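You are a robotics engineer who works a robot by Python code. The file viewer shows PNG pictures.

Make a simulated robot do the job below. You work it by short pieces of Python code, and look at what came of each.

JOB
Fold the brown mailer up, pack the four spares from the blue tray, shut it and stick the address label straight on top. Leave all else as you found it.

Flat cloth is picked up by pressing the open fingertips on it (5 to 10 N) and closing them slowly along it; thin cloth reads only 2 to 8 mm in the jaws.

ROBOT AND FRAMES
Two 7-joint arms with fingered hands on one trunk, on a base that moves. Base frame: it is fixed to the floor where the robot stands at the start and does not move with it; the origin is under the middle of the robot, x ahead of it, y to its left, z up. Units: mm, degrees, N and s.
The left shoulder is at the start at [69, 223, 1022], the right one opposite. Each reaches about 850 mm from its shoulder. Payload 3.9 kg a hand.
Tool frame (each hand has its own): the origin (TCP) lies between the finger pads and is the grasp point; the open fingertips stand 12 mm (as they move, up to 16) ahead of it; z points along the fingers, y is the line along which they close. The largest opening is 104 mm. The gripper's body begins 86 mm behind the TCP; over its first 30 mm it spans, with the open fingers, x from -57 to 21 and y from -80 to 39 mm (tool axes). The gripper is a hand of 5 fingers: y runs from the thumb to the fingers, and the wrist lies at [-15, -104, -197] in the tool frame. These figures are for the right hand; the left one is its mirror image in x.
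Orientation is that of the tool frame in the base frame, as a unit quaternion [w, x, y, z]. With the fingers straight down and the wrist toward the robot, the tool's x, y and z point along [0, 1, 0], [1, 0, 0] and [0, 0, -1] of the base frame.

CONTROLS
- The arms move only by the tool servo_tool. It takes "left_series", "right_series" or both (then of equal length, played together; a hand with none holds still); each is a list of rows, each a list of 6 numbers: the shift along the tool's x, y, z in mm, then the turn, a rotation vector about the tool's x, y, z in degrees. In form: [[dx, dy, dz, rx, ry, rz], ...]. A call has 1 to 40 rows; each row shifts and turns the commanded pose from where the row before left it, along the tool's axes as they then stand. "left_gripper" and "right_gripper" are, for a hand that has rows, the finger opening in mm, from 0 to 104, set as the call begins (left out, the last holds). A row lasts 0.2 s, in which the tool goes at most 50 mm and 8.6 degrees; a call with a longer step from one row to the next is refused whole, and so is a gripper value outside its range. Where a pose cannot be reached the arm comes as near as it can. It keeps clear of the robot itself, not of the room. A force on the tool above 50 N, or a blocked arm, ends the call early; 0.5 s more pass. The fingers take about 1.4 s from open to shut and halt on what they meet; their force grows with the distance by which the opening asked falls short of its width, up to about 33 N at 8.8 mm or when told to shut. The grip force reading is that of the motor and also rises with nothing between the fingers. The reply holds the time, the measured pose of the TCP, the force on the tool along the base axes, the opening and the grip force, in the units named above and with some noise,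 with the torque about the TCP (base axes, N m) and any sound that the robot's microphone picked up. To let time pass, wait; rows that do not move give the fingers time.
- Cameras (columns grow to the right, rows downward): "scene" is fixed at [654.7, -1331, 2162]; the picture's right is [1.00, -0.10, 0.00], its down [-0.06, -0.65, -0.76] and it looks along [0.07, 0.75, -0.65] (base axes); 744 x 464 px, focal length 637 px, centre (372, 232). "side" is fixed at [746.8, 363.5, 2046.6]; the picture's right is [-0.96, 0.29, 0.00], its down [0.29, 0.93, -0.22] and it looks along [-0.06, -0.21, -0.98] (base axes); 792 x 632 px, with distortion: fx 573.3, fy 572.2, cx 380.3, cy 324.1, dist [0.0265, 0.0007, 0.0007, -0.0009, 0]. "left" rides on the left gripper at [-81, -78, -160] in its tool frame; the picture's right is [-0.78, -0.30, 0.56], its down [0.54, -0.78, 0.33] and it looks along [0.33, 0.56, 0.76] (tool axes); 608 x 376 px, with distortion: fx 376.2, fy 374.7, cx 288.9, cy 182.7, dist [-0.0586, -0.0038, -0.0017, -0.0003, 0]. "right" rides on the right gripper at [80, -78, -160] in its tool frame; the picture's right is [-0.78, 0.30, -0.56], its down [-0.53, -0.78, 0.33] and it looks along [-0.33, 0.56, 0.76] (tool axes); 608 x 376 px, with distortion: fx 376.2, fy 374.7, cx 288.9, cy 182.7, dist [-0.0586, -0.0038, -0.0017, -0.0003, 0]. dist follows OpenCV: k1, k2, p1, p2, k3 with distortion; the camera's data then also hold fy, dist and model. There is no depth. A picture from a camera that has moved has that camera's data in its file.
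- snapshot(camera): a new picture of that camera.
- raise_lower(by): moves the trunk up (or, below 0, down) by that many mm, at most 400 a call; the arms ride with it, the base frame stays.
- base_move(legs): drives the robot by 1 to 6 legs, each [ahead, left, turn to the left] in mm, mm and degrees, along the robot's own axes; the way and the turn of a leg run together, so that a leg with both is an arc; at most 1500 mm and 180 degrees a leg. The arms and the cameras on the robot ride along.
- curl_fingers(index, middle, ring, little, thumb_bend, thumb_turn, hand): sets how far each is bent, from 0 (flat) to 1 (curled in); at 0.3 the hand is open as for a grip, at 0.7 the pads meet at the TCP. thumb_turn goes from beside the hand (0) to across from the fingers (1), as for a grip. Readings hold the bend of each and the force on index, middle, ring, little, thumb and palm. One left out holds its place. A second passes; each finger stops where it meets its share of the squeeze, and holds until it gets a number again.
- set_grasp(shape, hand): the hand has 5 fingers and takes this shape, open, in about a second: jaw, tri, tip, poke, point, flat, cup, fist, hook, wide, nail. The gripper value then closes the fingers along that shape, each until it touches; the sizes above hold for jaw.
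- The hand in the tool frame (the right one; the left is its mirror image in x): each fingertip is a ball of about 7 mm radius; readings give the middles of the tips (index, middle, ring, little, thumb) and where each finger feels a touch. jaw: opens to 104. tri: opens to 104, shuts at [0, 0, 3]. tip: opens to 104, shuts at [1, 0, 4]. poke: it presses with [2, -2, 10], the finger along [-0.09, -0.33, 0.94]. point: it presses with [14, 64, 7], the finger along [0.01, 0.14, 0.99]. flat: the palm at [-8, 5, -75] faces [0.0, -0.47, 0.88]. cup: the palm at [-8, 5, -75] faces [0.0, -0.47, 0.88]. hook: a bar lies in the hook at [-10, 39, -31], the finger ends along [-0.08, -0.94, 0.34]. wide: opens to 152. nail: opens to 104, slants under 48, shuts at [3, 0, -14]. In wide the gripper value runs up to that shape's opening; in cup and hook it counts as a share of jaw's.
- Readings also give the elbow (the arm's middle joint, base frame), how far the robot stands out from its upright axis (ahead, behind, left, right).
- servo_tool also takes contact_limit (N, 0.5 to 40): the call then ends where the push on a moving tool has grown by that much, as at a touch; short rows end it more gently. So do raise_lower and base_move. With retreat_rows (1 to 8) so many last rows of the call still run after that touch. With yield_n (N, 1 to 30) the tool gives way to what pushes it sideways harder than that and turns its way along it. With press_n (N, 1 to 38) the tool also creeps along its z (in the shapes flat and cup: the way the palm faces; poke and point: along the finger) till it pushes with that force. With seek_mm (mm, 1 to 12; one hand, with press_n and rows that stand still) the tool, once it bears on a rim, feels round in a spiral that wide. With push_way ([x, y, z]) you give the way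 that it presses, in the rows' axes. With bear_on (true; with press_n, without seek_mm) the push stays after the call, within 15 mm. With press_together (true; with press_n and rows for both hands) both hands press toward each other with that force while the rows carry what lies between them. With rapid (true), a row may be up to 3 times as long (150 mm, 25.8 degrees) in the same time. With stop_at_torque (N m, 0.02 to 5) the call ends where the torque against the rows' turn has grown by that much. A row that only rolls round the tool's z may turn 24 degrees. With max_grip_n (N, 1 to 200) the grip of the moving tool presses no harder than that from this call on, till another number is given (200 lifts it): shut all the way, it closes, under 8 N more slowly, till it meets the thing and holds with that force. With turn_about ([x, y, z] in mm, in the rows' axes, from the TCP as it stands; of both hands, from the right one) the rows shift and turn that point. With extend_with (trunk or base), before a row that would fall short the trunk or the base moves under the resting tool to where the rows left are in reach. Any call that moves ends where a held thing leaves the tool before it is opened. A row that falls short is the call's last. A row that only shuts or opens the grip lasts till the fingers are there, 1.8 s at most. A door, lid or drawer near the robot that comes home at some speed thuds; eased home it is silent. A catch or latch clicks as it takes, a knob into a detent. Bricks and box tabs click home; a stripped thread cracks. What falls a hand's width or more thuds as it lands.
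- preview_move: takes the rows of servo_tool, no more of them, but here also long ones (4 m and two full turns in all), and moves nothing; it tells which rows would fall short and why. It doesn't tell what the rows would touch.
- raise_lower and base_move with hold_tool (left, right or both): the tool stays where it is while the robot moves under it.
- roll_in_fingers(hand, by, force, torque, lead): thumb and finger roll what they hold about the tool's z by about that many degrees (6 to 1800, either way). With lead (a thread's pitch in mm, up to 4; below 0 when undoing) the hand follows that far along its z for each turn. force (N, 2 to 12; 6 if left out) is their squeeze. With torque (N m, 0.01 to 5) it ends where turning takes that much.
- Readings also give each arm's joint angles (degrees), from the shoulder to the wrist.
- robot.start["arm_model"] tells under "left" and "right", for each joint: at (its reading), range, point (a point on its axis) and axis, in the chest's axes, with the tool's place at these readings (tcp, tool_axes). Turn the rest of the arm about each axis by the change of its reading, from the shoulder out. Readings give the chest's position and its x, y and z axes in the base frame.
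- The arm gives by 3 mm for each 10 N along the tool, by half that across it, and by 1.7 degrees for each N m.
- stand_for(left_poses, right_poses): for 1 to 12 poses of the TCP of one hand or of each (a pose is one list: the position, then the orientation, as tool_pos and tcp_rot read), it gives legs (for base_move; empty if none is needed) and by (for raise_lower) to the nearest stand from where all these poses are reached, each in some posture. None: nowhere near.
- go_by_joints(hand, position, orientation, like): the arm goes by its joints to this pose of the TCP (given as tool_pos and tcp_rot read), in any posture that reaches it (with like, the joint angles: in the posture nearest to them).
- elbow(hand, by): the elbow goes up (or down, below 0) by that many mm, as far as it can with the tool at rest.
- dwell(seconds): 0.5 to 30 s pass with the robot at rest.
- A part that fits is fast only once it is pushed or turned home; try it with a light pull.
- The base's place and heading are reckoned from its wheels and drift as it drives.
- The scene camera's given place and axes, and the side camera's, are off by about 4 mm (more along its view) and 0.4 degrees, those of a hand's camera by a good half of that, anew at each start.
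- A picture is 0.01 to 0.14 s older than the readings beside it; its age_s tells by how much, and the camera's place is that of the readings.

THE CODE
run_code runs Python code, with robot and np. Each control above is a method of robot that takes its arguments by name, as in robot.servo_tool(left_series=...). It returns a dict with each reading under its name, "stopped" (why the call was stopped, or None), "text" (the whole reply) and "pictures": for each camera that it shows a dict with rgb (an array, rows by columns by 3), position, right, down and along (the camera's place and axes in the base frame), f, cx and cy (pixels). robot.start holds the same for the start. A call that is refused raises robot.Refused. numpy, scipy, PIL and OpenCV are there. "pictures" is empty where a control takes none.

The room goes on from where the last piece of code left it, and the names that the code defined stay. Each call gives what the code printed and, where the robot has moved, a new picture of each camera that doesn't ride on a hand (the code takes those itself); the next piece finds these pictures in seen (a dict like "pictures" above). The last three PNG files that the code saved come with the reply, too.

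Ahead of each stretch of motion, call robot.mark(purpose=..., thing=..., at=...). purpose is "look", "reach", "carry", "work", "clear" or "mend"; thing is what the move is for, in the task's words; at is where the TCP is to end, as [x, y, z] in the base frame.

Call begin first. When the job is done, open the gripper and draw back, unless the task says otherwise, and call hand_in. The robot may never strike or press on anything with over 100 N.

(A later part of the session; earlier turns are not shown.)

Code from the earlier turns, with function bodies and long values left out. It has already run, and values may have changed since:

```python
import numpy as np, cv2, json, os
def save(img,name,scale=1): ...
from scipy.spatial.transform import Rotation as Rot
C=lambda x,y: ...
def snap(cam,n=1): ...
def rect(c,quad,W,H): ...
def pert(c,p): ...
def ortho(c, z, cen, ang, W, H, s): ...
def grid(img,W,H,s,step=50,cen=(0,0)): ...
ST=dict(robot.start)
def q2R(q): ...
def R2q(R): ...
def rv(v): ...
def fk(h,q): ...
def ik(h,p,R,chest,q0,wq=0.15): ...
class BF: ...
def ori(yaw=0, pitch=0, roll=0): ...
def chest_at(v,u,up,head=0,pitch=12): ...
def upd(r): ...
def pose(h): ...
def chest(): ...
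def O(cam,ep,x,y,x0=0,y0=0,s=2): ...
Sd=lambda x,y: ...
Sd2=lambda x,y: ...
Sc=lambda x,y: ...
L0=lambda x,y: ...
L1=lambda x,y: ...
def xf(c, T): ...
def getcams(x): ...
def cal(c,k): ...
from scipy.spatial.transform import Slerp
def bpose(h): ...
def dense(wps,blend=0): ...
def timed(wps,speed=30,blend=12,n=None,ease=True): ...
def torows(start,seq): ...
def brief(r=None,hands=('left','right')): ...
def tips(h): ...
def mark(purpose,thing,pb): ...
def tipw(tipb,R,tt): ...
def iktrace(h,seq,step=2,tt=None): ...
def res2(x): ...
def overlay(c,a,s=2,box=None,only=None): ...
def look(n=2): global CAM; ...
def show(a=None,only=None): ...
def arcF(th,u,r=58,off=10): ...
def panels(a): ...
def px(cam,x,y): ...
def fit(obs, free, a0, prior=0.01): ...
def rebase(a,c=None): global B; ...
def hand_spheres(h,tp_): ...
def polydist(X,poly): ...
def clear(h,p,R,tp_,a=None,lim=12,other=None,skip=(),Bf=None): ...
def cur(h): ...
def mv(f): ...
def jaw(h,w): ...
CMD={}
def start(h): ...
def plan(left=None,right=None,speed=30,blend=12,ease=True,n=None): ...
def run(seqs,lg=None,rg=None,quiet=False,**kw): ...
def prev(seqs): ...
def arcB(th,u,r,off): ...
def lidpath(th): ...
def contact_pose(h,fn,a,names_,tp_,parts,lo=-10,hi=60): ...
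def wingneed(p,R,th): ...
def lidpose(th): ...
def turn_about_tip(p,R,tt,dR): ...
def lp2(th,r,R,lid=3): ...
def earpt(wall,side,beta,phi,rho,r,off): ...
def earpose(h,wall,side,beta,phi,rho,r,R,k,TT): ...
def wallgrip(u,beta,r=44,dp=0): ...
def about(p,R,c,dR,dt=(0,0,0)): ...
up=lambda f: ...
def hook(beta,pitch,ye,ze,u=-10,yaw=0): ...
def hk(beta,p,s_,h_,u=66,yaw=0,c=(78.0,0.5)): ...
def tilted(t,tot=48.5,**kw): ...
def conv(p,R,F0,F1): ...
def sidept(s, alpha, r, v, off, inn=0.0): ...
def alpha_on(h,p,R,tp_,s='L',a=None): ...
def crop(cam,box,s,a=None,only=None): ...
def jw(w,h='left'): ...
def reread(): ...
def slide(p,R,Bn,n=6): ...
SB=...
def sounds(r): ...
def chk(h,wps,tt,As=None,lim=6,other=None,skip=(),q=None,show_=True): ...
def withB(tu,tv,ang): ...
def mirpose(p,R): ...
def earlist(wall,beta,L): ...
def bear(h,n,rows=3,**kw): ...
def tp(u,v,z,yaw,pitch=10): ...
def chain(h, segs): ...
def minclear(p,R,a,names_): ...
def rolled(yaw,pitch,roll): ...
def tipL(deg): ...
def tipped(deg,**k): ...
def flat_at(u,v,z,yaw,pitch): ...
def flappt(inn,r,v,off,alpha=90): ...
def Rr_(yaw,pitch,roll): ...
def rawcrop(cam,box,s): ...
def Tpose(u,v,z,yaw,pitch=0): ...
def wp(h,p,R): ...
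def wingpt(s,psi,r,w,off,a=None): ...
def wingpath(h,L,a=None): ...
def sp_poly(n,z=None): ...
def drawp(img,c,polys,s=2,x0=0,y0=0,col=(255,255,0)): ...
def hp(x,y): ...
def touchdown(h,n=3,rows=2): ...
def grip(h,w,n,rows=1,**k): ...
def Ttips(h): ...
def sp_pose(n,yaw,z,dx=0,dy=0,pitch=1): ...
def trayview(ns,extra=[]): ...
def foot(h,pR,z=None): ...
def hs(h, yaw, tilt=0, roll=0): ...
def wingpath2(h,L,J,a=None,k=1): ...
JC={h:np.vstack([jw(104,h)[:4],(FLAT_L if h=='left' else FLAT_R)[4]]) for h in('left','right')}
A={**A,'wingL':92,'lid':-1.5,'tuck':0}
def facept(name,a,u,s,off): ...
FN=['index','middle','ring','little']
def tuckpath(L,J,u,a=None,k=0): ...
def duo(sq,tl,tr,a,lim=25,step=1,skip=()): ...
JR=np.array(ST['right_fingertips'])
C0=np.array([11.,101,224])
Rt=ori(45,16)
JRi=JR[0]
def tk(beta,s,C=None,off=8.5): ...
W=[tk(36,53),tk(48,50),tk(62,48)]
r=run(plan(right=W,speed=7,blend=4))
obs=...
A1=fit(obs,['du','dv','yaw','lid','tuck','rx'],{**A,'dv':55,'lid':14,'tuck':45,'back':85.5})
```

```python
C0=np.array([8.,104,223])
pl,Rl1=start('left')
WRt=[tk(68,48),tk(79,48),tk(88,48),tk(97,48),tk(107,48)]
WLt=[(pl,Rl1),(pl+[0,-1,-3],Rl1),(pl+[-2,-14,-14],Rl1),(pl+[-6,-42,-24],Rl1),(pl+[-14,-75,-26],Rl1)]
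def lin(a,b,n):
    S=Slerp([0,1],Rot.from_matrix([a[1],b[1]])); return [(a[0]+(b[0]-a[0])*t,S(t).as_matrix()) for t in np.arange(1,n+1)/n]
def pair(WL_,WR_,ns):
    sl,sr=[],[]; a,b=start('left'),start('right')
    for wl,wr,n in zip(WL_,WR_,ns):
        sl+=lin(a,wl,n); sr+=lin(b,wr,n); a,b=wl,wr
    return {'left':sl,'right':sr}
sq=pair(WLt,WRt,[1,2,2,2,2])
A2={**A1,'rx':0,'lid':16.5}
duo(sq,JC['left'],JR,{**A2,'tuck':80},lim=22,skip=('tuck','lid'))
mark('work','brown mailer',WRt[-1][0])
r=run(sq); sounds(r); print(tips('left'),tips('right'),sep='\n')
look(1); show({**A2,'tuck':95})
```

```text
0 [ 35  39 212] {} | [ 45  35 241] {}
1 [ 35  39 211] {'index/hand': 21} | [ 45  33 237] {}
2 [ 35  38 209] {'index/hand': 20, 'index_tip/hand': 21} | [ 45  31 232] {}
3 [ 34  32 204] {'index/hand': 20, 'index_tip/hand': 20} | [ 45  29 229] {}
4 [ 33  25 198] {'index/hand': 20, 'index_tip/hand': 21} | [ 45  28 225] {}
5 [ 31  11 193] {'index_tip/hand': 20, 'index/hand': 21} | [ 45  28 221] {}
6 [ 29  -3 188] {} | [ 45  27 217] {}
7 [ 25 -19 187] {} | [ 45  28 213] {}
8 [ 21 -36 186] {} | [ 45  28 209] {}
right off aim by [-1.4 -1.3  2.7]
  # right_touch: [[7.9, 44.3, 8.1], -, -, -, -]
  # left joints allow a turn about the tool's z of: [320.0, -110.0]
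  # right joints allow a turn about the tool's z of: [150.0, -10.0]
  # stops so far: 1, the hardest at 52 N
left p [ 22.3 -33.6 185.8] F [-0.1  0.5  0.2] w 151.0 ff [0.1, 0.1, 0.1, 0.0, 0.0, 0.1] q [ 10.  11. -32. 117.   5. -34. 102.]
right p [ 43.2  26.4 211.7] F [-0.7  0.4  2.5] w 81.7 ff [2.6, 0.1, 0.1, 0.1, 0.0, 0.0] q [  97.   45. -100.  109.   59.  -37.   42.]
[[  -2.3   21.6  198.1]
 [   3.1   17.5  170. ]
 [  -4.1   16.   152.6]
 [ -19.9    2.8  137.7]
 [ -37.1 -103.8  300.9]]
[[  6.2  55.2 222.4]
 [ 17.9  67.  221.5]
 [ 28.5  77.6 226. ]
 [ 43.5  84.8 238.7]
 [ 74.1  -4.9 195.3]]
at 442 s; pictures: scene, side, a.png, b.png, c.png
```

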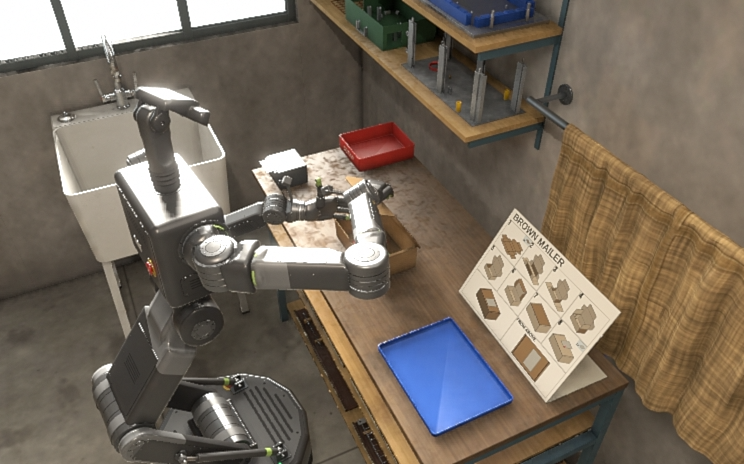

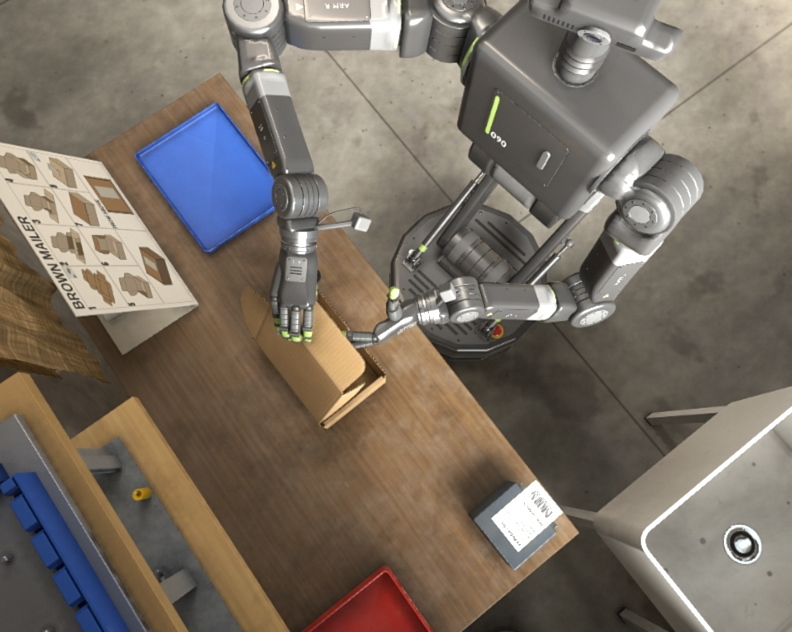

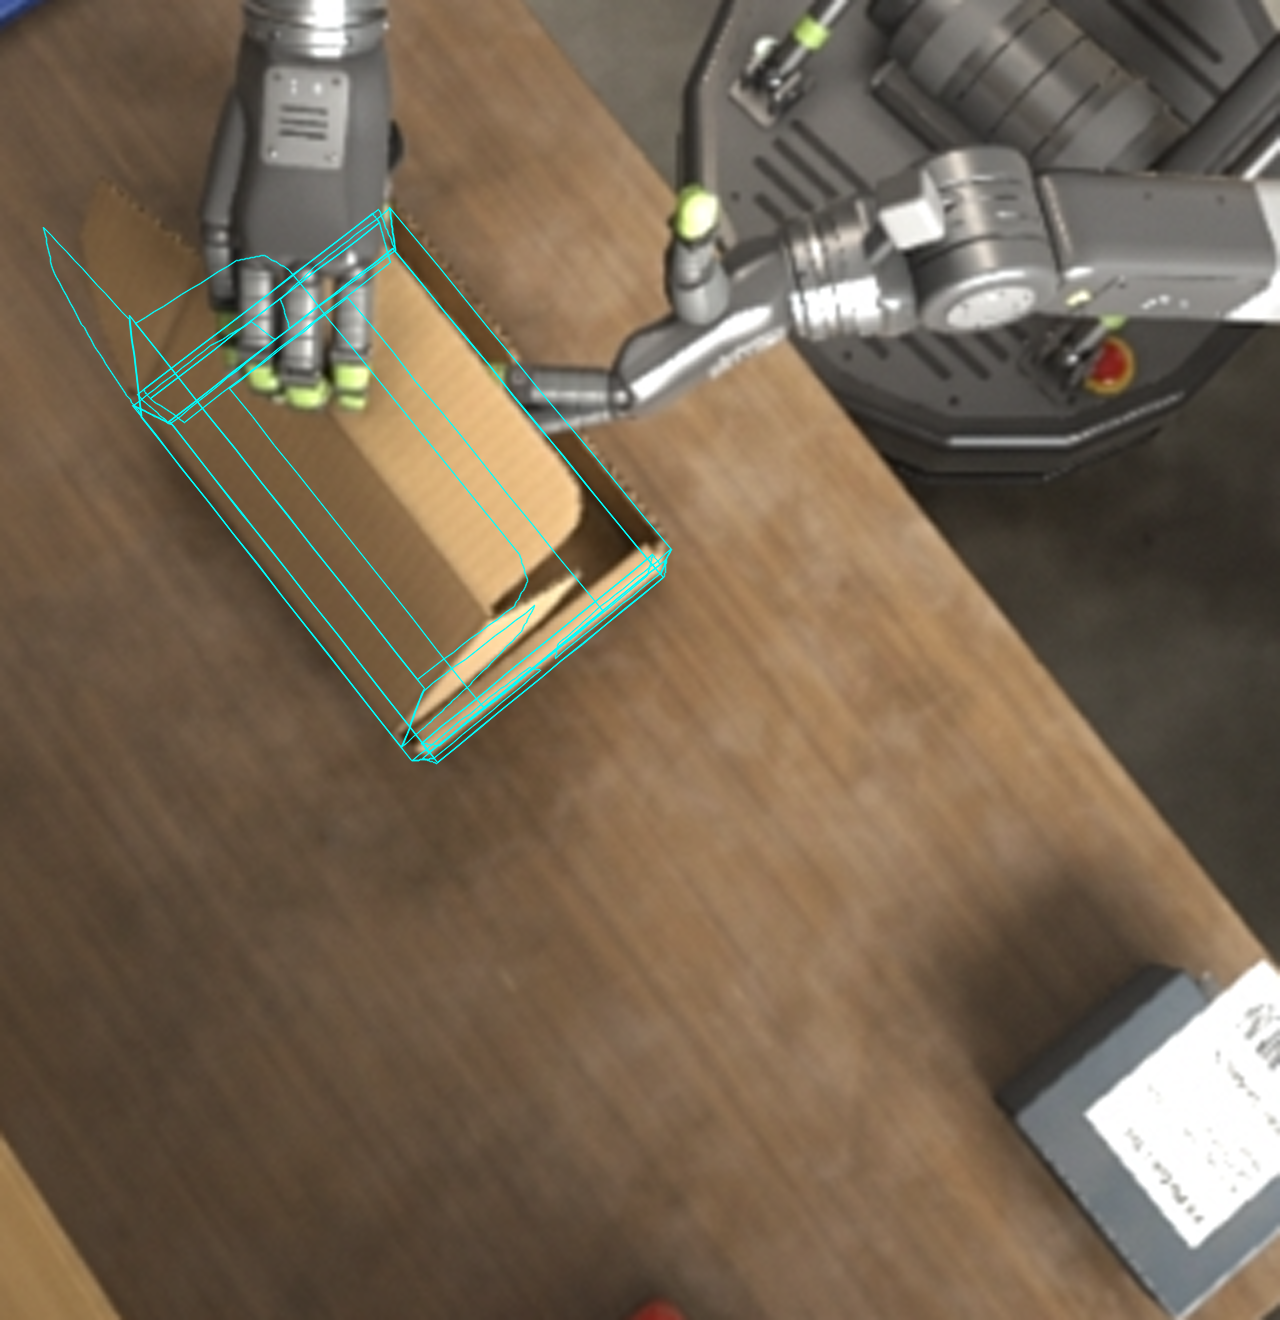

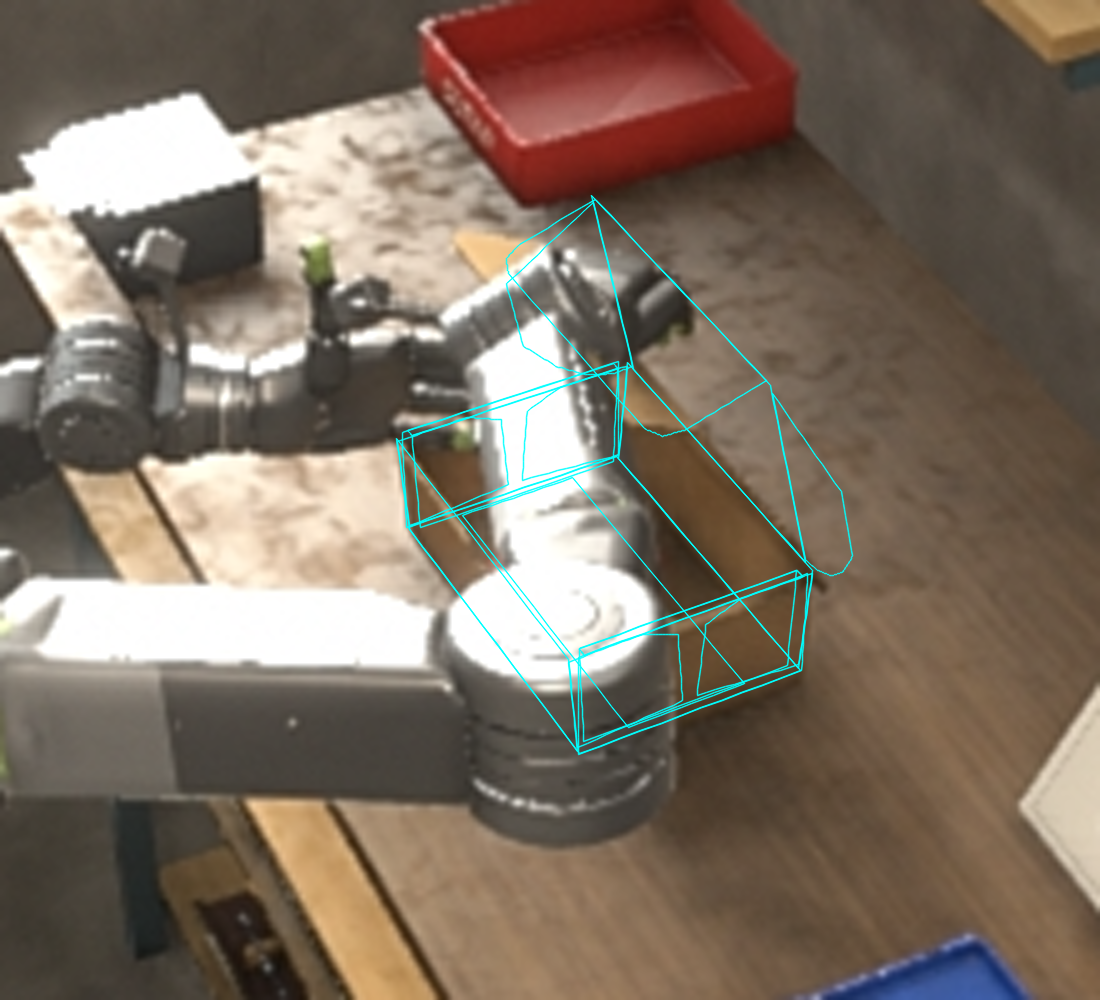

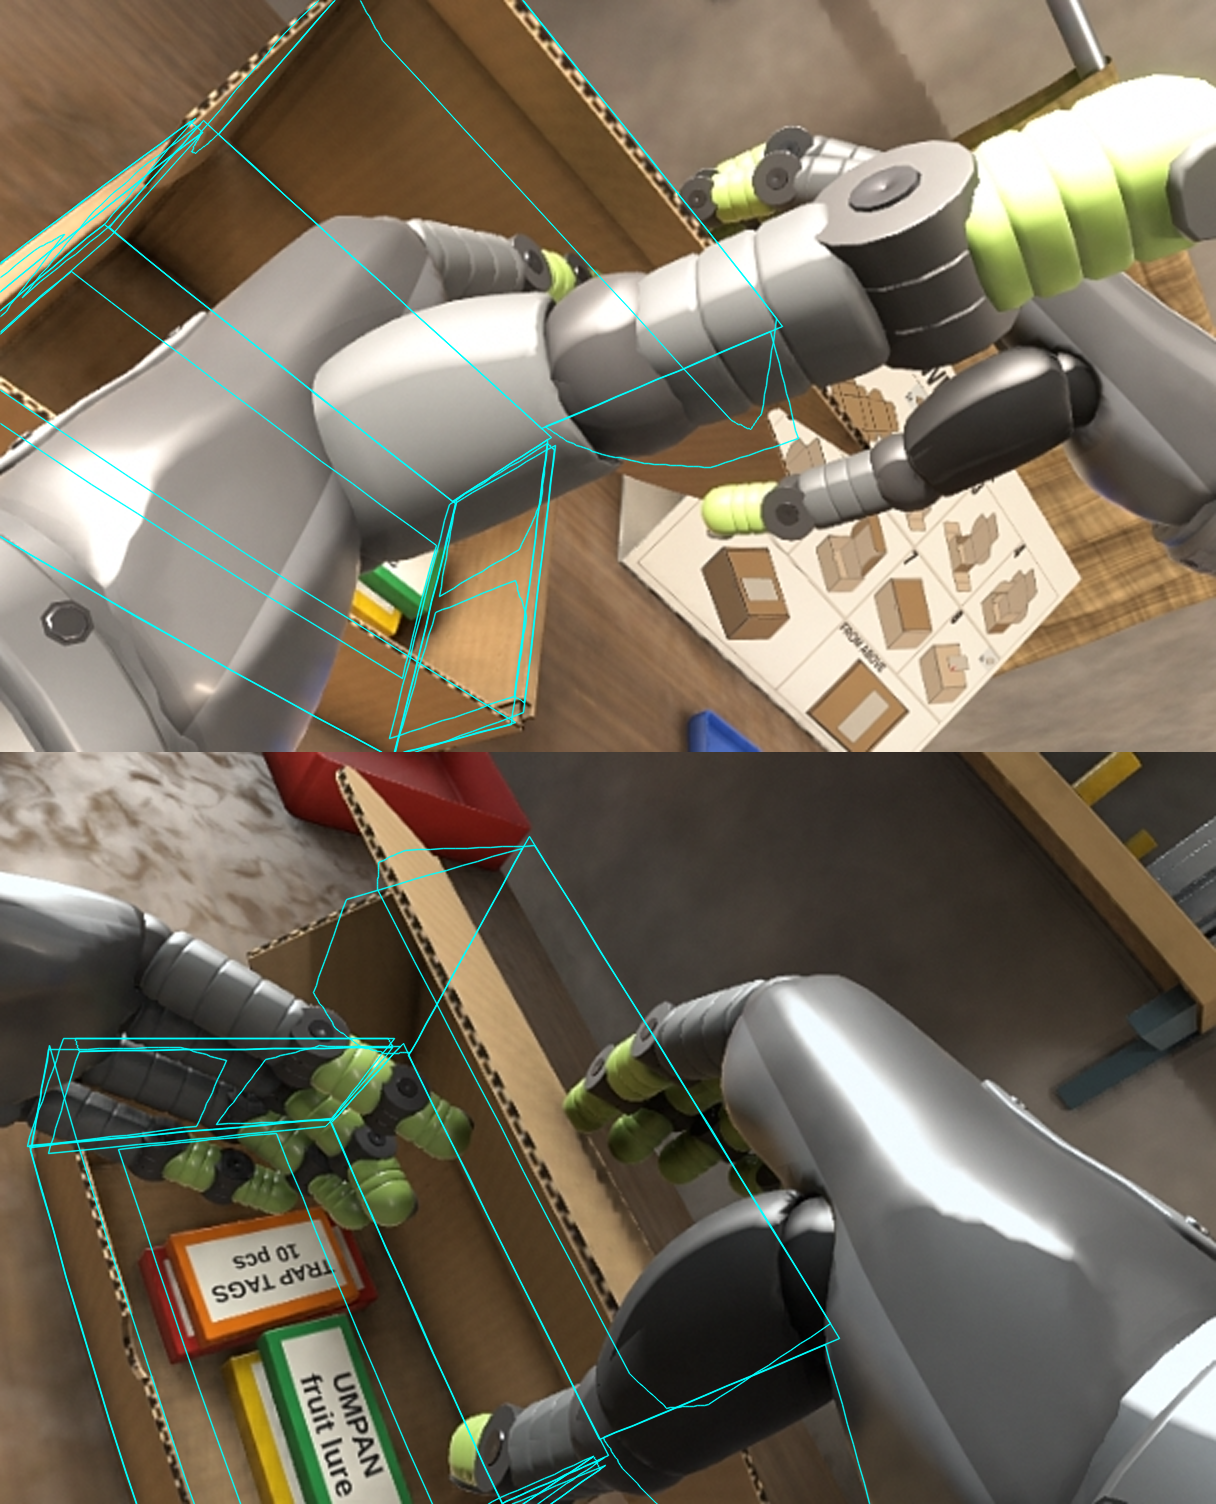

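```python
obs=[('side','sideL',1,668,561),('side','sideL',2,422,757),('side','lid',3,497,616),('side','wingR',5,108,178),('side','tuck',(4,5),460,337),('side','tuck',(4,5),555,458),('scene','back',1,801,672),('scene','back',2,809,578),('right','lid',3,440,868),('right','tuck',(4,5),430,955),('right','tuck',(4,5),590,1275),('left','tuck',(4,5),600,105),('scene','front',3,399,441),('side','lid',(2,3),350,440),('left','front',2,527,720)]
A1=fit(obs,['du','dv','yaw','lid','tuck'],{**A,'dv':57,'lid':35,'tuck':45,'back':85.3})
show(A1); print(facept('lid',A1,10,149,0),facept('lid',A1,10,0,0)); print(ST['left_fingertips'],ST.get('left_finger bends'),[k for k in ST if 'left' in k])
```

```text
{'front': 85.5, 'du': -0.4, 'dv': 59.7, 'yaw': -0.9, 'back': 85.3, 'lid': 36.0, 'frontL': 90, 'frontR': 90, 'rx': 0, 'dz': 0, 'wingL': 92, 'backL': 90, 'ry': -0.2, 'sideL': 90, 'sideR': 90, 'inL': 180, 'spL': 0, 'wingR': 0, 'backR': 90, 'inR': 180, 'spR': 0, 'tuck': 29.1}
res [4.  4.4 1.4 0.5 0.6 0.5 1.  2.3 6.8 0.2 1.7 8.9 1.4 0.7 3.2]
[  9.   65.  204.6] [ 10.6 142.4  77.3]
[[-17.7, 59.1, 1.8], [10.7, 55.5, 6.1], [28.2, 59.0, -0.2], [44.4, 55.5, -19.5], [-107.3, -46.3, -89.7]] None ['left_tool_pos', 'left_tcp_rot', 'left_wrist_force', 'left_torque', 'left_gripper_width', 'left_finger_force', 'left_shape', 'left_bend', 'left_finger forces', 'left_fingertips', 'left_joint angles', 'left_elbow', 'trunk travel left (down, up)', "left joints allow a turn about the tool's z of", 'left_mean force', 'left_touch', 'stopped in row 10 (left hand)', 'left_still pressing with']
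at 442 s; pictures: a.png, b.png, c.png
```

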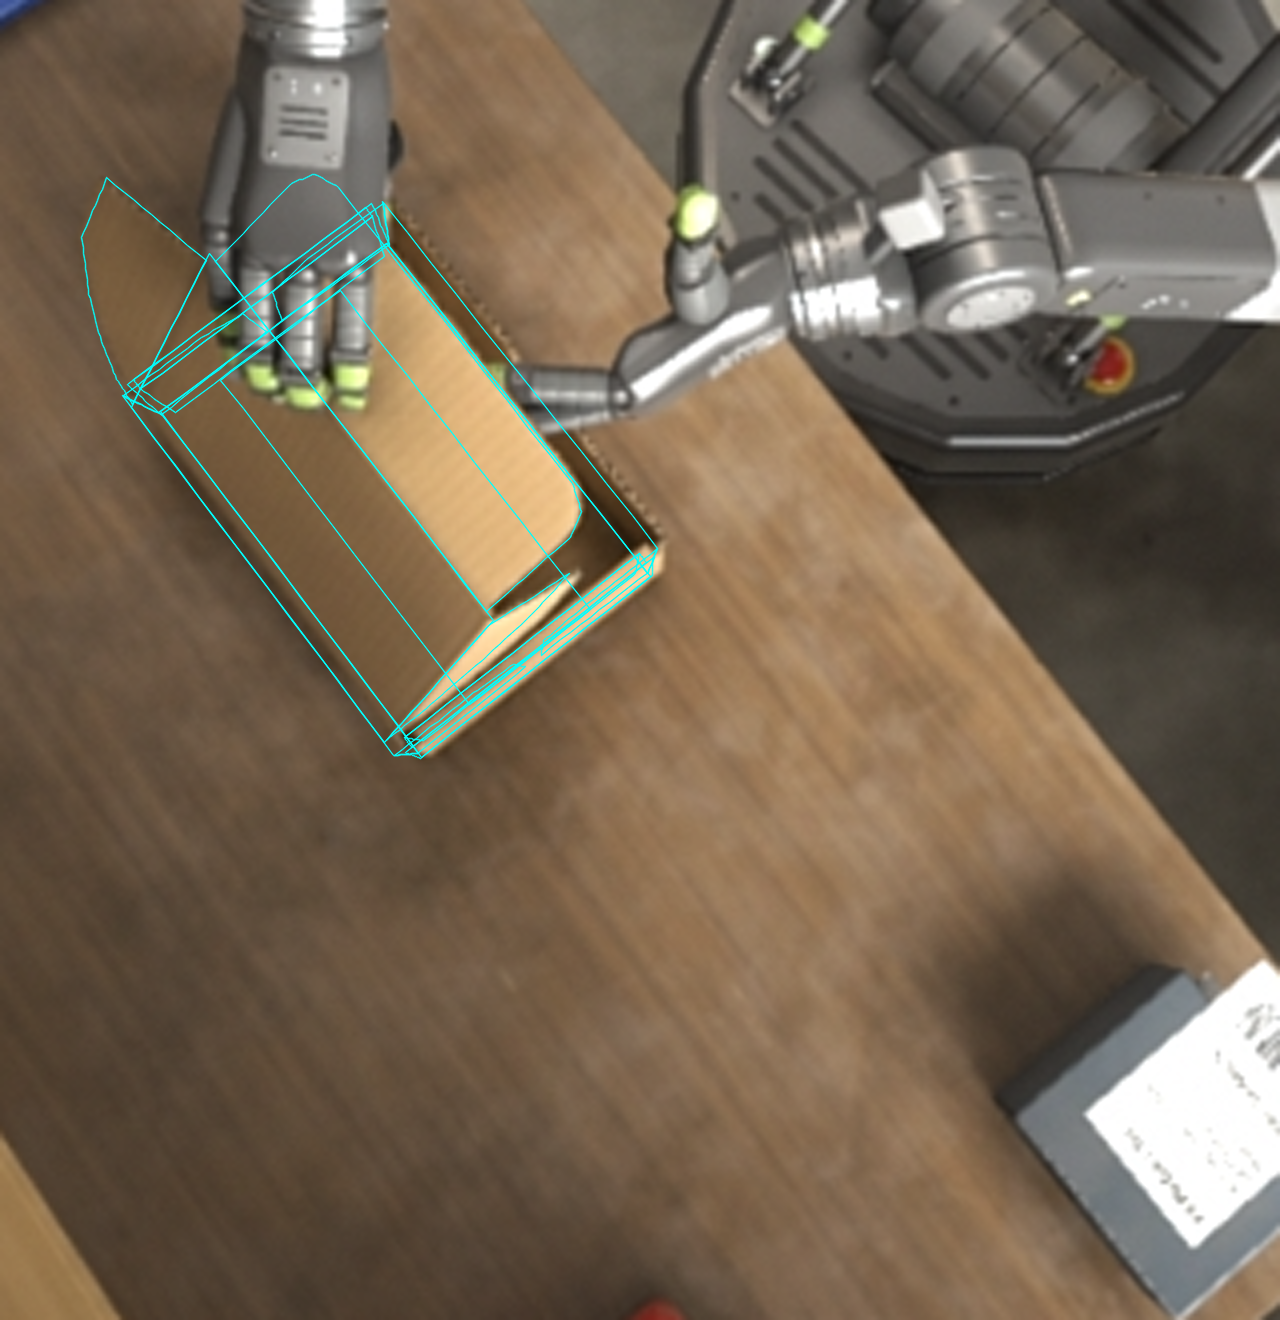

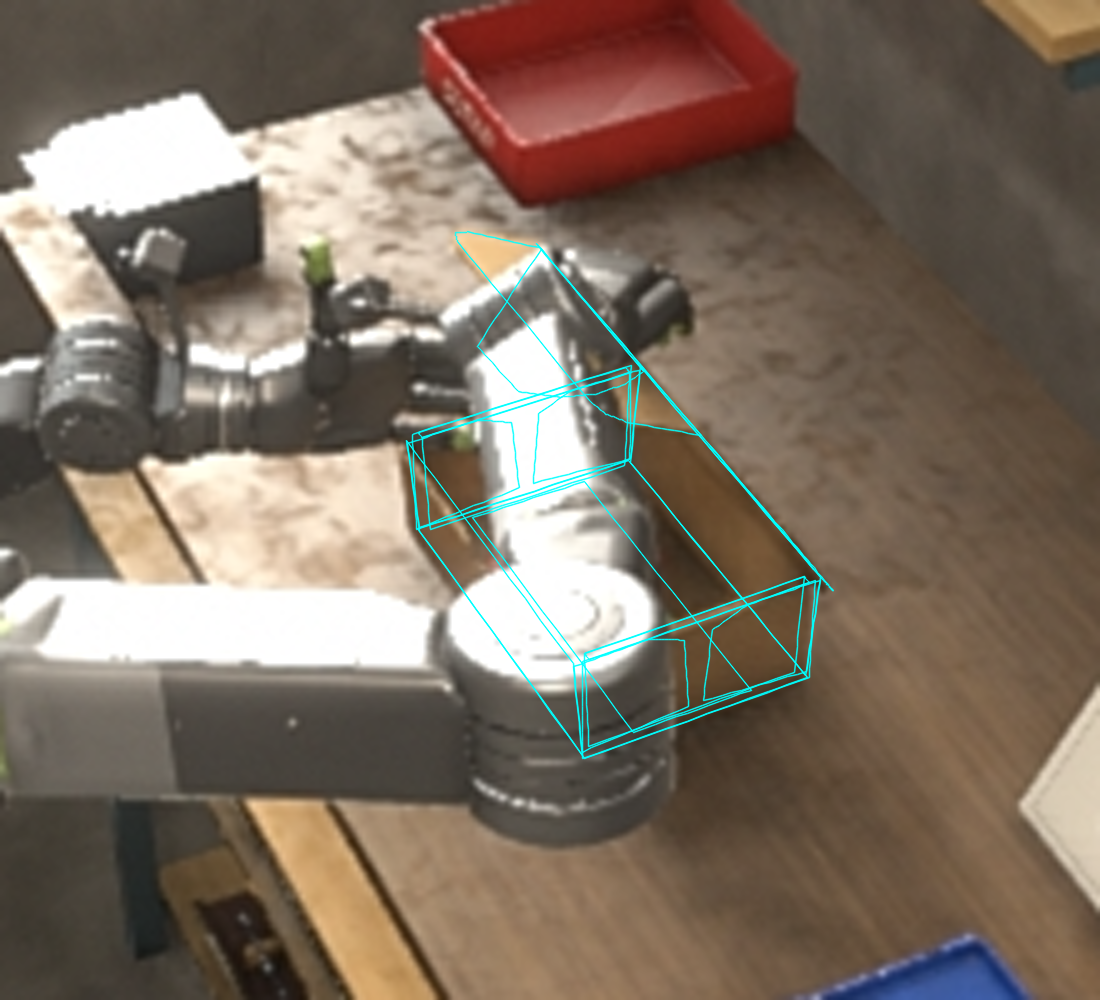

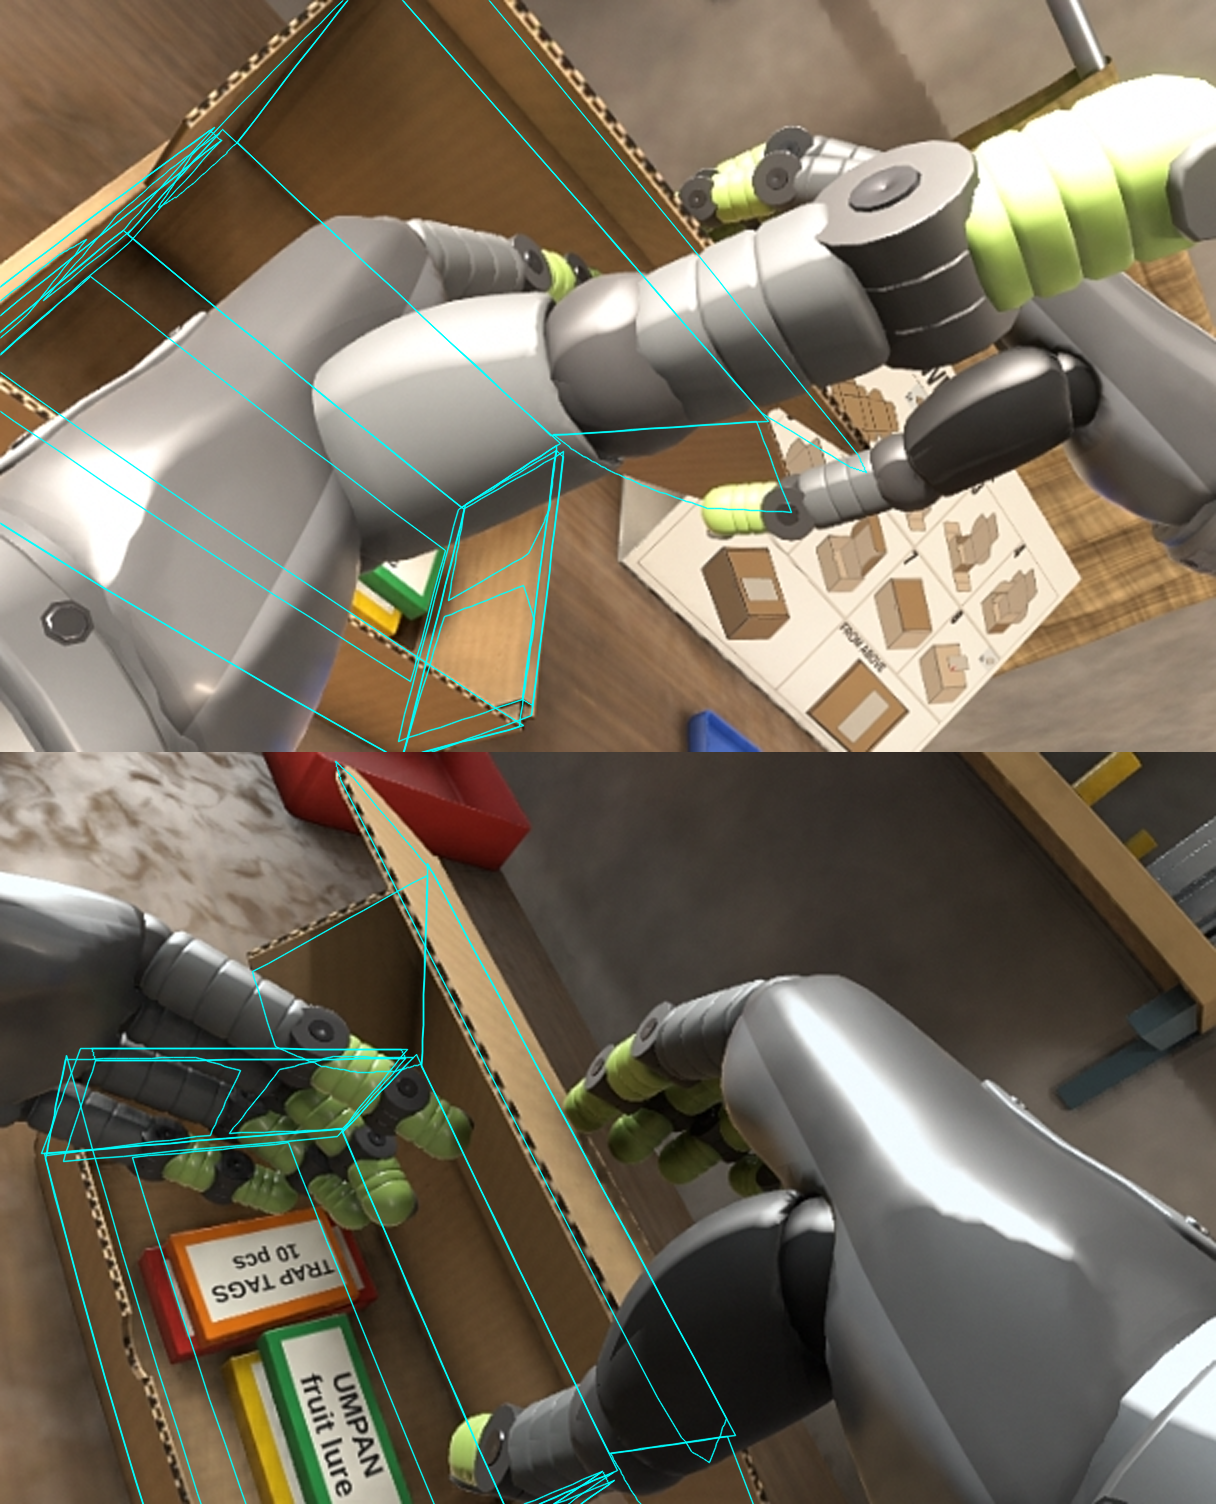

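```python
A=rebase({**A,'du':-3.,'dv':57.5,'yaw':-0.2,'lid':36,'tuck':29,'back':85.2}); CMD.clear()
tl=np.array(ST['left_fingertips'])
As={**A,'lid':16,'tuck':100}
Rl=hs('left',88,4,0)
sup,off=contact_pose('left',lambda off:tipw(facept('lid',As,12,97,-off),Rl,tl[0]),As,['lid'],tl,FN,lo=0,hi=50); print(off,sup[0],tl@Rl.T+sup[0])
chk('left',[sup],tl,As,lim=30)
C0=facept('lid',As,11,149,0); print(C0,tips('right')[0],tips('left')[0])
WRt=[tk(b,s_) for b,s_ in[(61,58),(74,59),(87,59),(100,59),(111,59)]]
for w,b in zip(WRt,(50,63,76,89,100)): print(w[0],clear('right',*w,JR,{**As,'tuck':b},lim=25,other=('left',*sup,tl)))
```

```text
frame [807.9 154.7 823.7] 22.4
9.0 [ 35.8   0.3 156.7] [[ 11.4  55.3 170.7]
 [ 16.8  52.  142.4]
 [  9.5  51.1 125. ]
 [ -6.3  38.4 109.6]
 [-24.2 -73.  269.5]]
0 [ 36   0 157] q [ 23   8 -34  93  11 -20 100] err 0 0 elb [-237 -440   86] {'index_tip/lid': 0, 'middle_tip/lid': 9, 'index/lid': 11, 'middle/lid': 12, 'ring_tip/lid': 13, 'palm/tuck': 16}
[ 10.2  54.  223.4] [  9.3  -2.3 222.4] [  0.8 -35.9 198.1]
[ 46.8 -20.5 250.9] {'index_tip/tuck': 0, 'middle_tip/tuck': 7, 'index/tuck': 15, 'ring_tip/tuck': 16}
[ 46.8 -28.3 239.8] {'index_tip/tuck': 0, 'middle_tip/tuck': 4, 'ring_tip/tuck': 11, 'index/tuck': 17}
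[ 46.8 -32.4 226.9] {'index_tip/tuck': 0, 'middle_tip/tuck': 1, 'ring_tip/tuck': 6, 'little_tip/tuck': 19, 'index/tuck': 19, 'middle/tuck': 24}
[ 46.8 -33.5 213.5] {'middle_tip/tuck': -2, 'index_tip/tuck': 0, 'ring_tip/tuck': 1, 'little_tip/tuck': 12, 'index/tuck': 19, 'middle/tuck': 20}
[ 46.8 -32.  202.1] {'ring_tip/tuck': -4, 'middle_tip/tuck': -4, 'index_tip/tuck': 0, 'little_tip/tuck': 6, 'ring/tuck': 16, 'middle/tuck': 16}
at 442 s; pictures: none, as the robot has not moved
```

```python
pr,Rr1=start('right')
WRt[-1]=tk(108,59)
WLs=[(sup[0]+[-6,-62,8],Rl),(sup[0]+[-2,-32,0],Rl),(sup[0]+[0,1,0],Rl)]
WRs=[(pr+[0,2,10],Rt),(pr+[0,7,24],Rt),WRt[0]]
sq=pair(WLs,WRs,[2,2,4])
mark('mend','brown mailer',WRt[-1][0])
r=run(sq); sounds(r); print(tips('left')[0],tips('right')[0])
look(1); save(crop('side',SB,4,{**As,'tuck':50}),'a.png'); save(crop('right',(0,0,608,376),2,{**As,'tuck':50}),'c.png')
```

```text
right off aim by [-1.1  2.4 -3.2]
  # left_touch: [[-25.1, 59.9, 7.7], -, -, -, -]
  # right_touch: [[7.3, 44.0, 6.8], -, -, -, -]
  # left joints allow a turn about the tool's z of: [330.0, -170.0]
  # right joints allow a turn about the tool's z of: [150.0, -180.0]
  # stops so far: 1, the hardest at 52 N
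left p [ 35.3   1.4 155.5] F [-1.2 -3.1 -0.8] w 148.5 ff [2.6, 0.0, 0.0, 0.0, 0.0, 0.1] q [ 23.   8. -34.  93.  11. -20. 100.]
right p [ 45.7 -18.1 247.7] F [-0.3  2.1  1.2] w 81.2 ff [1.8, 0.0, 0.1, 0.1, 0.1, 0.0] q [ 102.   43. -100.  105.   69.  -39.   37.]
[ 15.4  53.5 170.5] [  8.2  10.9 257.4]
at 444 s; pictures: scene, side, a.png, c.png
```

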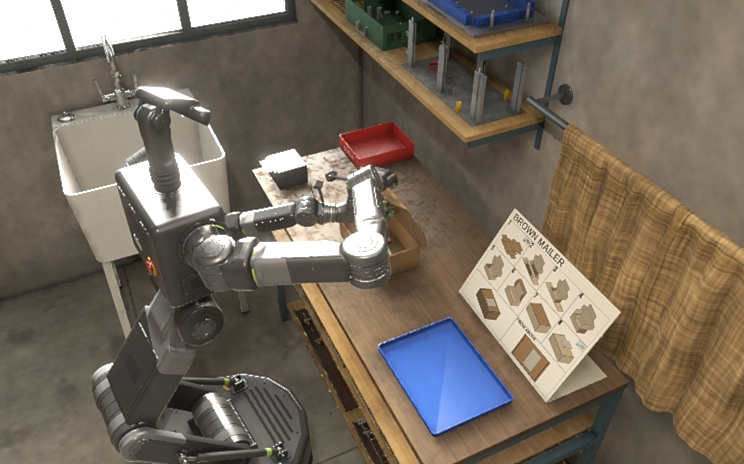

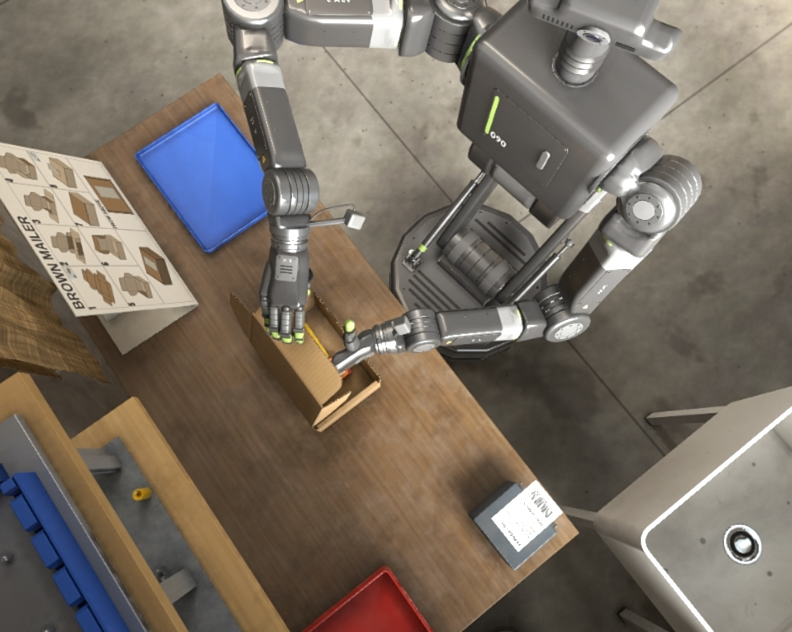

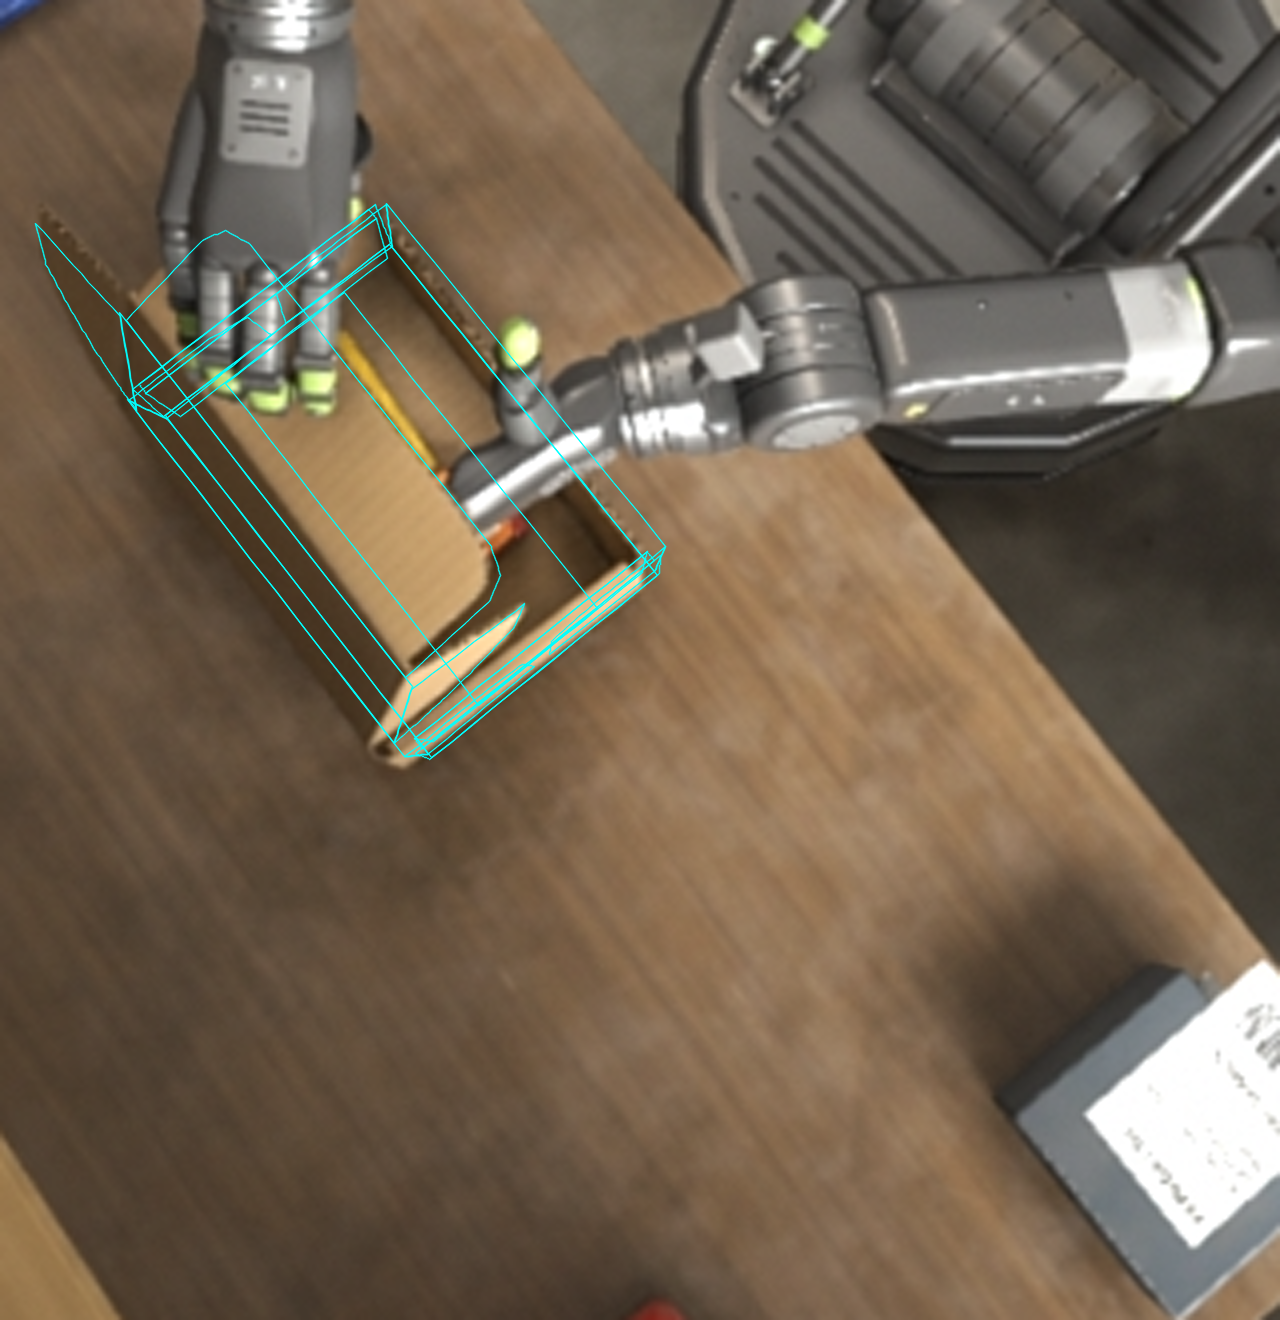

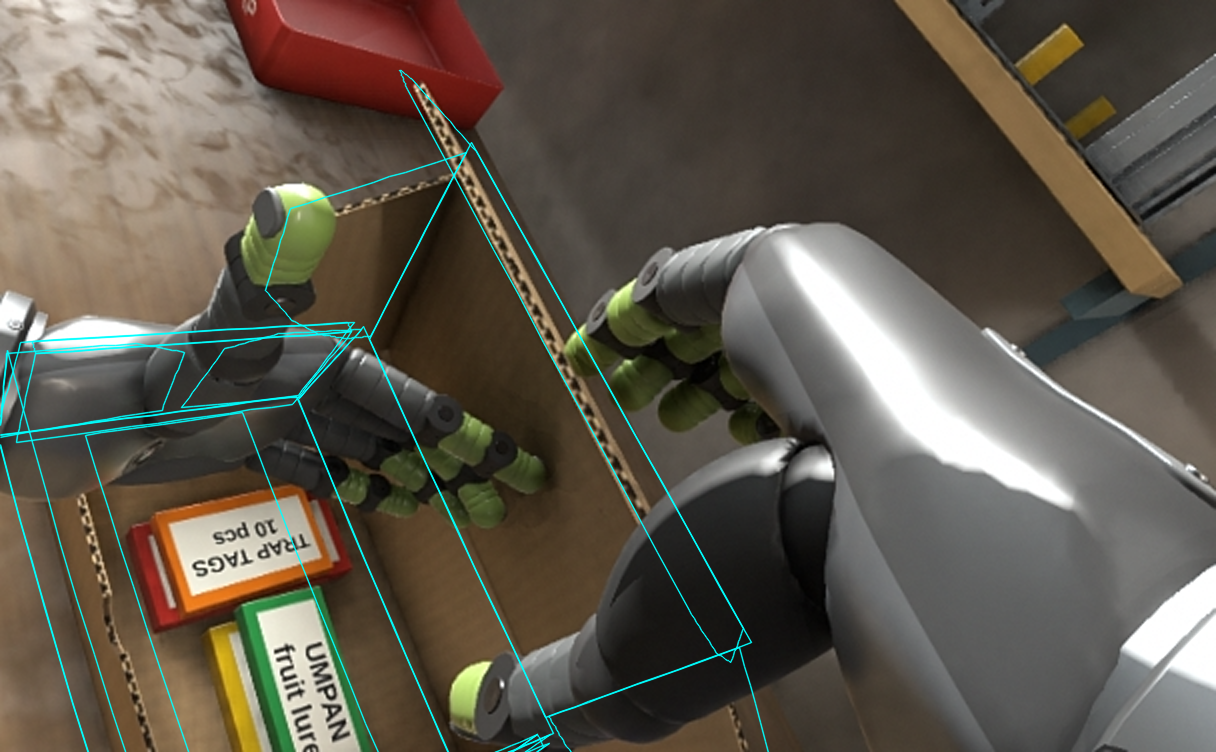

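```python
C0=np.array([10,52,221.]); CMD.pop('right',None)
WRt=[tk(b,s_) for b,s_ in[(73,56),(86,56),(99,56),(113,57)]]
mark('work','brown mailer',WRt[-1][0])
r=run(plan(right=WRt,speed=9,blend=5)); sounds(r); brief(None,['left']); print(tips('left')[0],tips('right')[0])
look(1); show({**A,'dv':14,'du':3,'yaw':-1.5,'lid':23,'tuck':95})
```

```text
right off aim by [ 1.9 -1.4  1.8]
  # left_touch: [[-22.1, 61.1, 7.8], -, -, -, -]
  # right_touch: [[6.7, 44.7, 10.0], [-8.1, 48.6, 10.7], -, -, -]
  # right joints allow a turn about the tool's z of: [150.0, -10.0]
  # stops so far: 1, the hardest at 52 N
right p [ 48.5 -33.2 200.2] F [ 0.9 -0.3  4.8] w 81.0 ff [1.1, 4.3, 0.0, 0.0, 0.1, 0.0] q [  96.   45. -100.  109.   58.  -37.   43.]
left p [ 35.7   1.6 155.1] F [ 0.2 -2.1 -2.8] w 149.8 ff [3.2, 0.0, 0.0, 0.0, 0.0, 0.0] q [ 23.   8. -34.  93.  11. -21. 100.]
[ 14.6  54.1 168.5] [ 12.3  -7.  209. ]
at 446 s; pictures: scene, side, a.png, b.png, c.png
```

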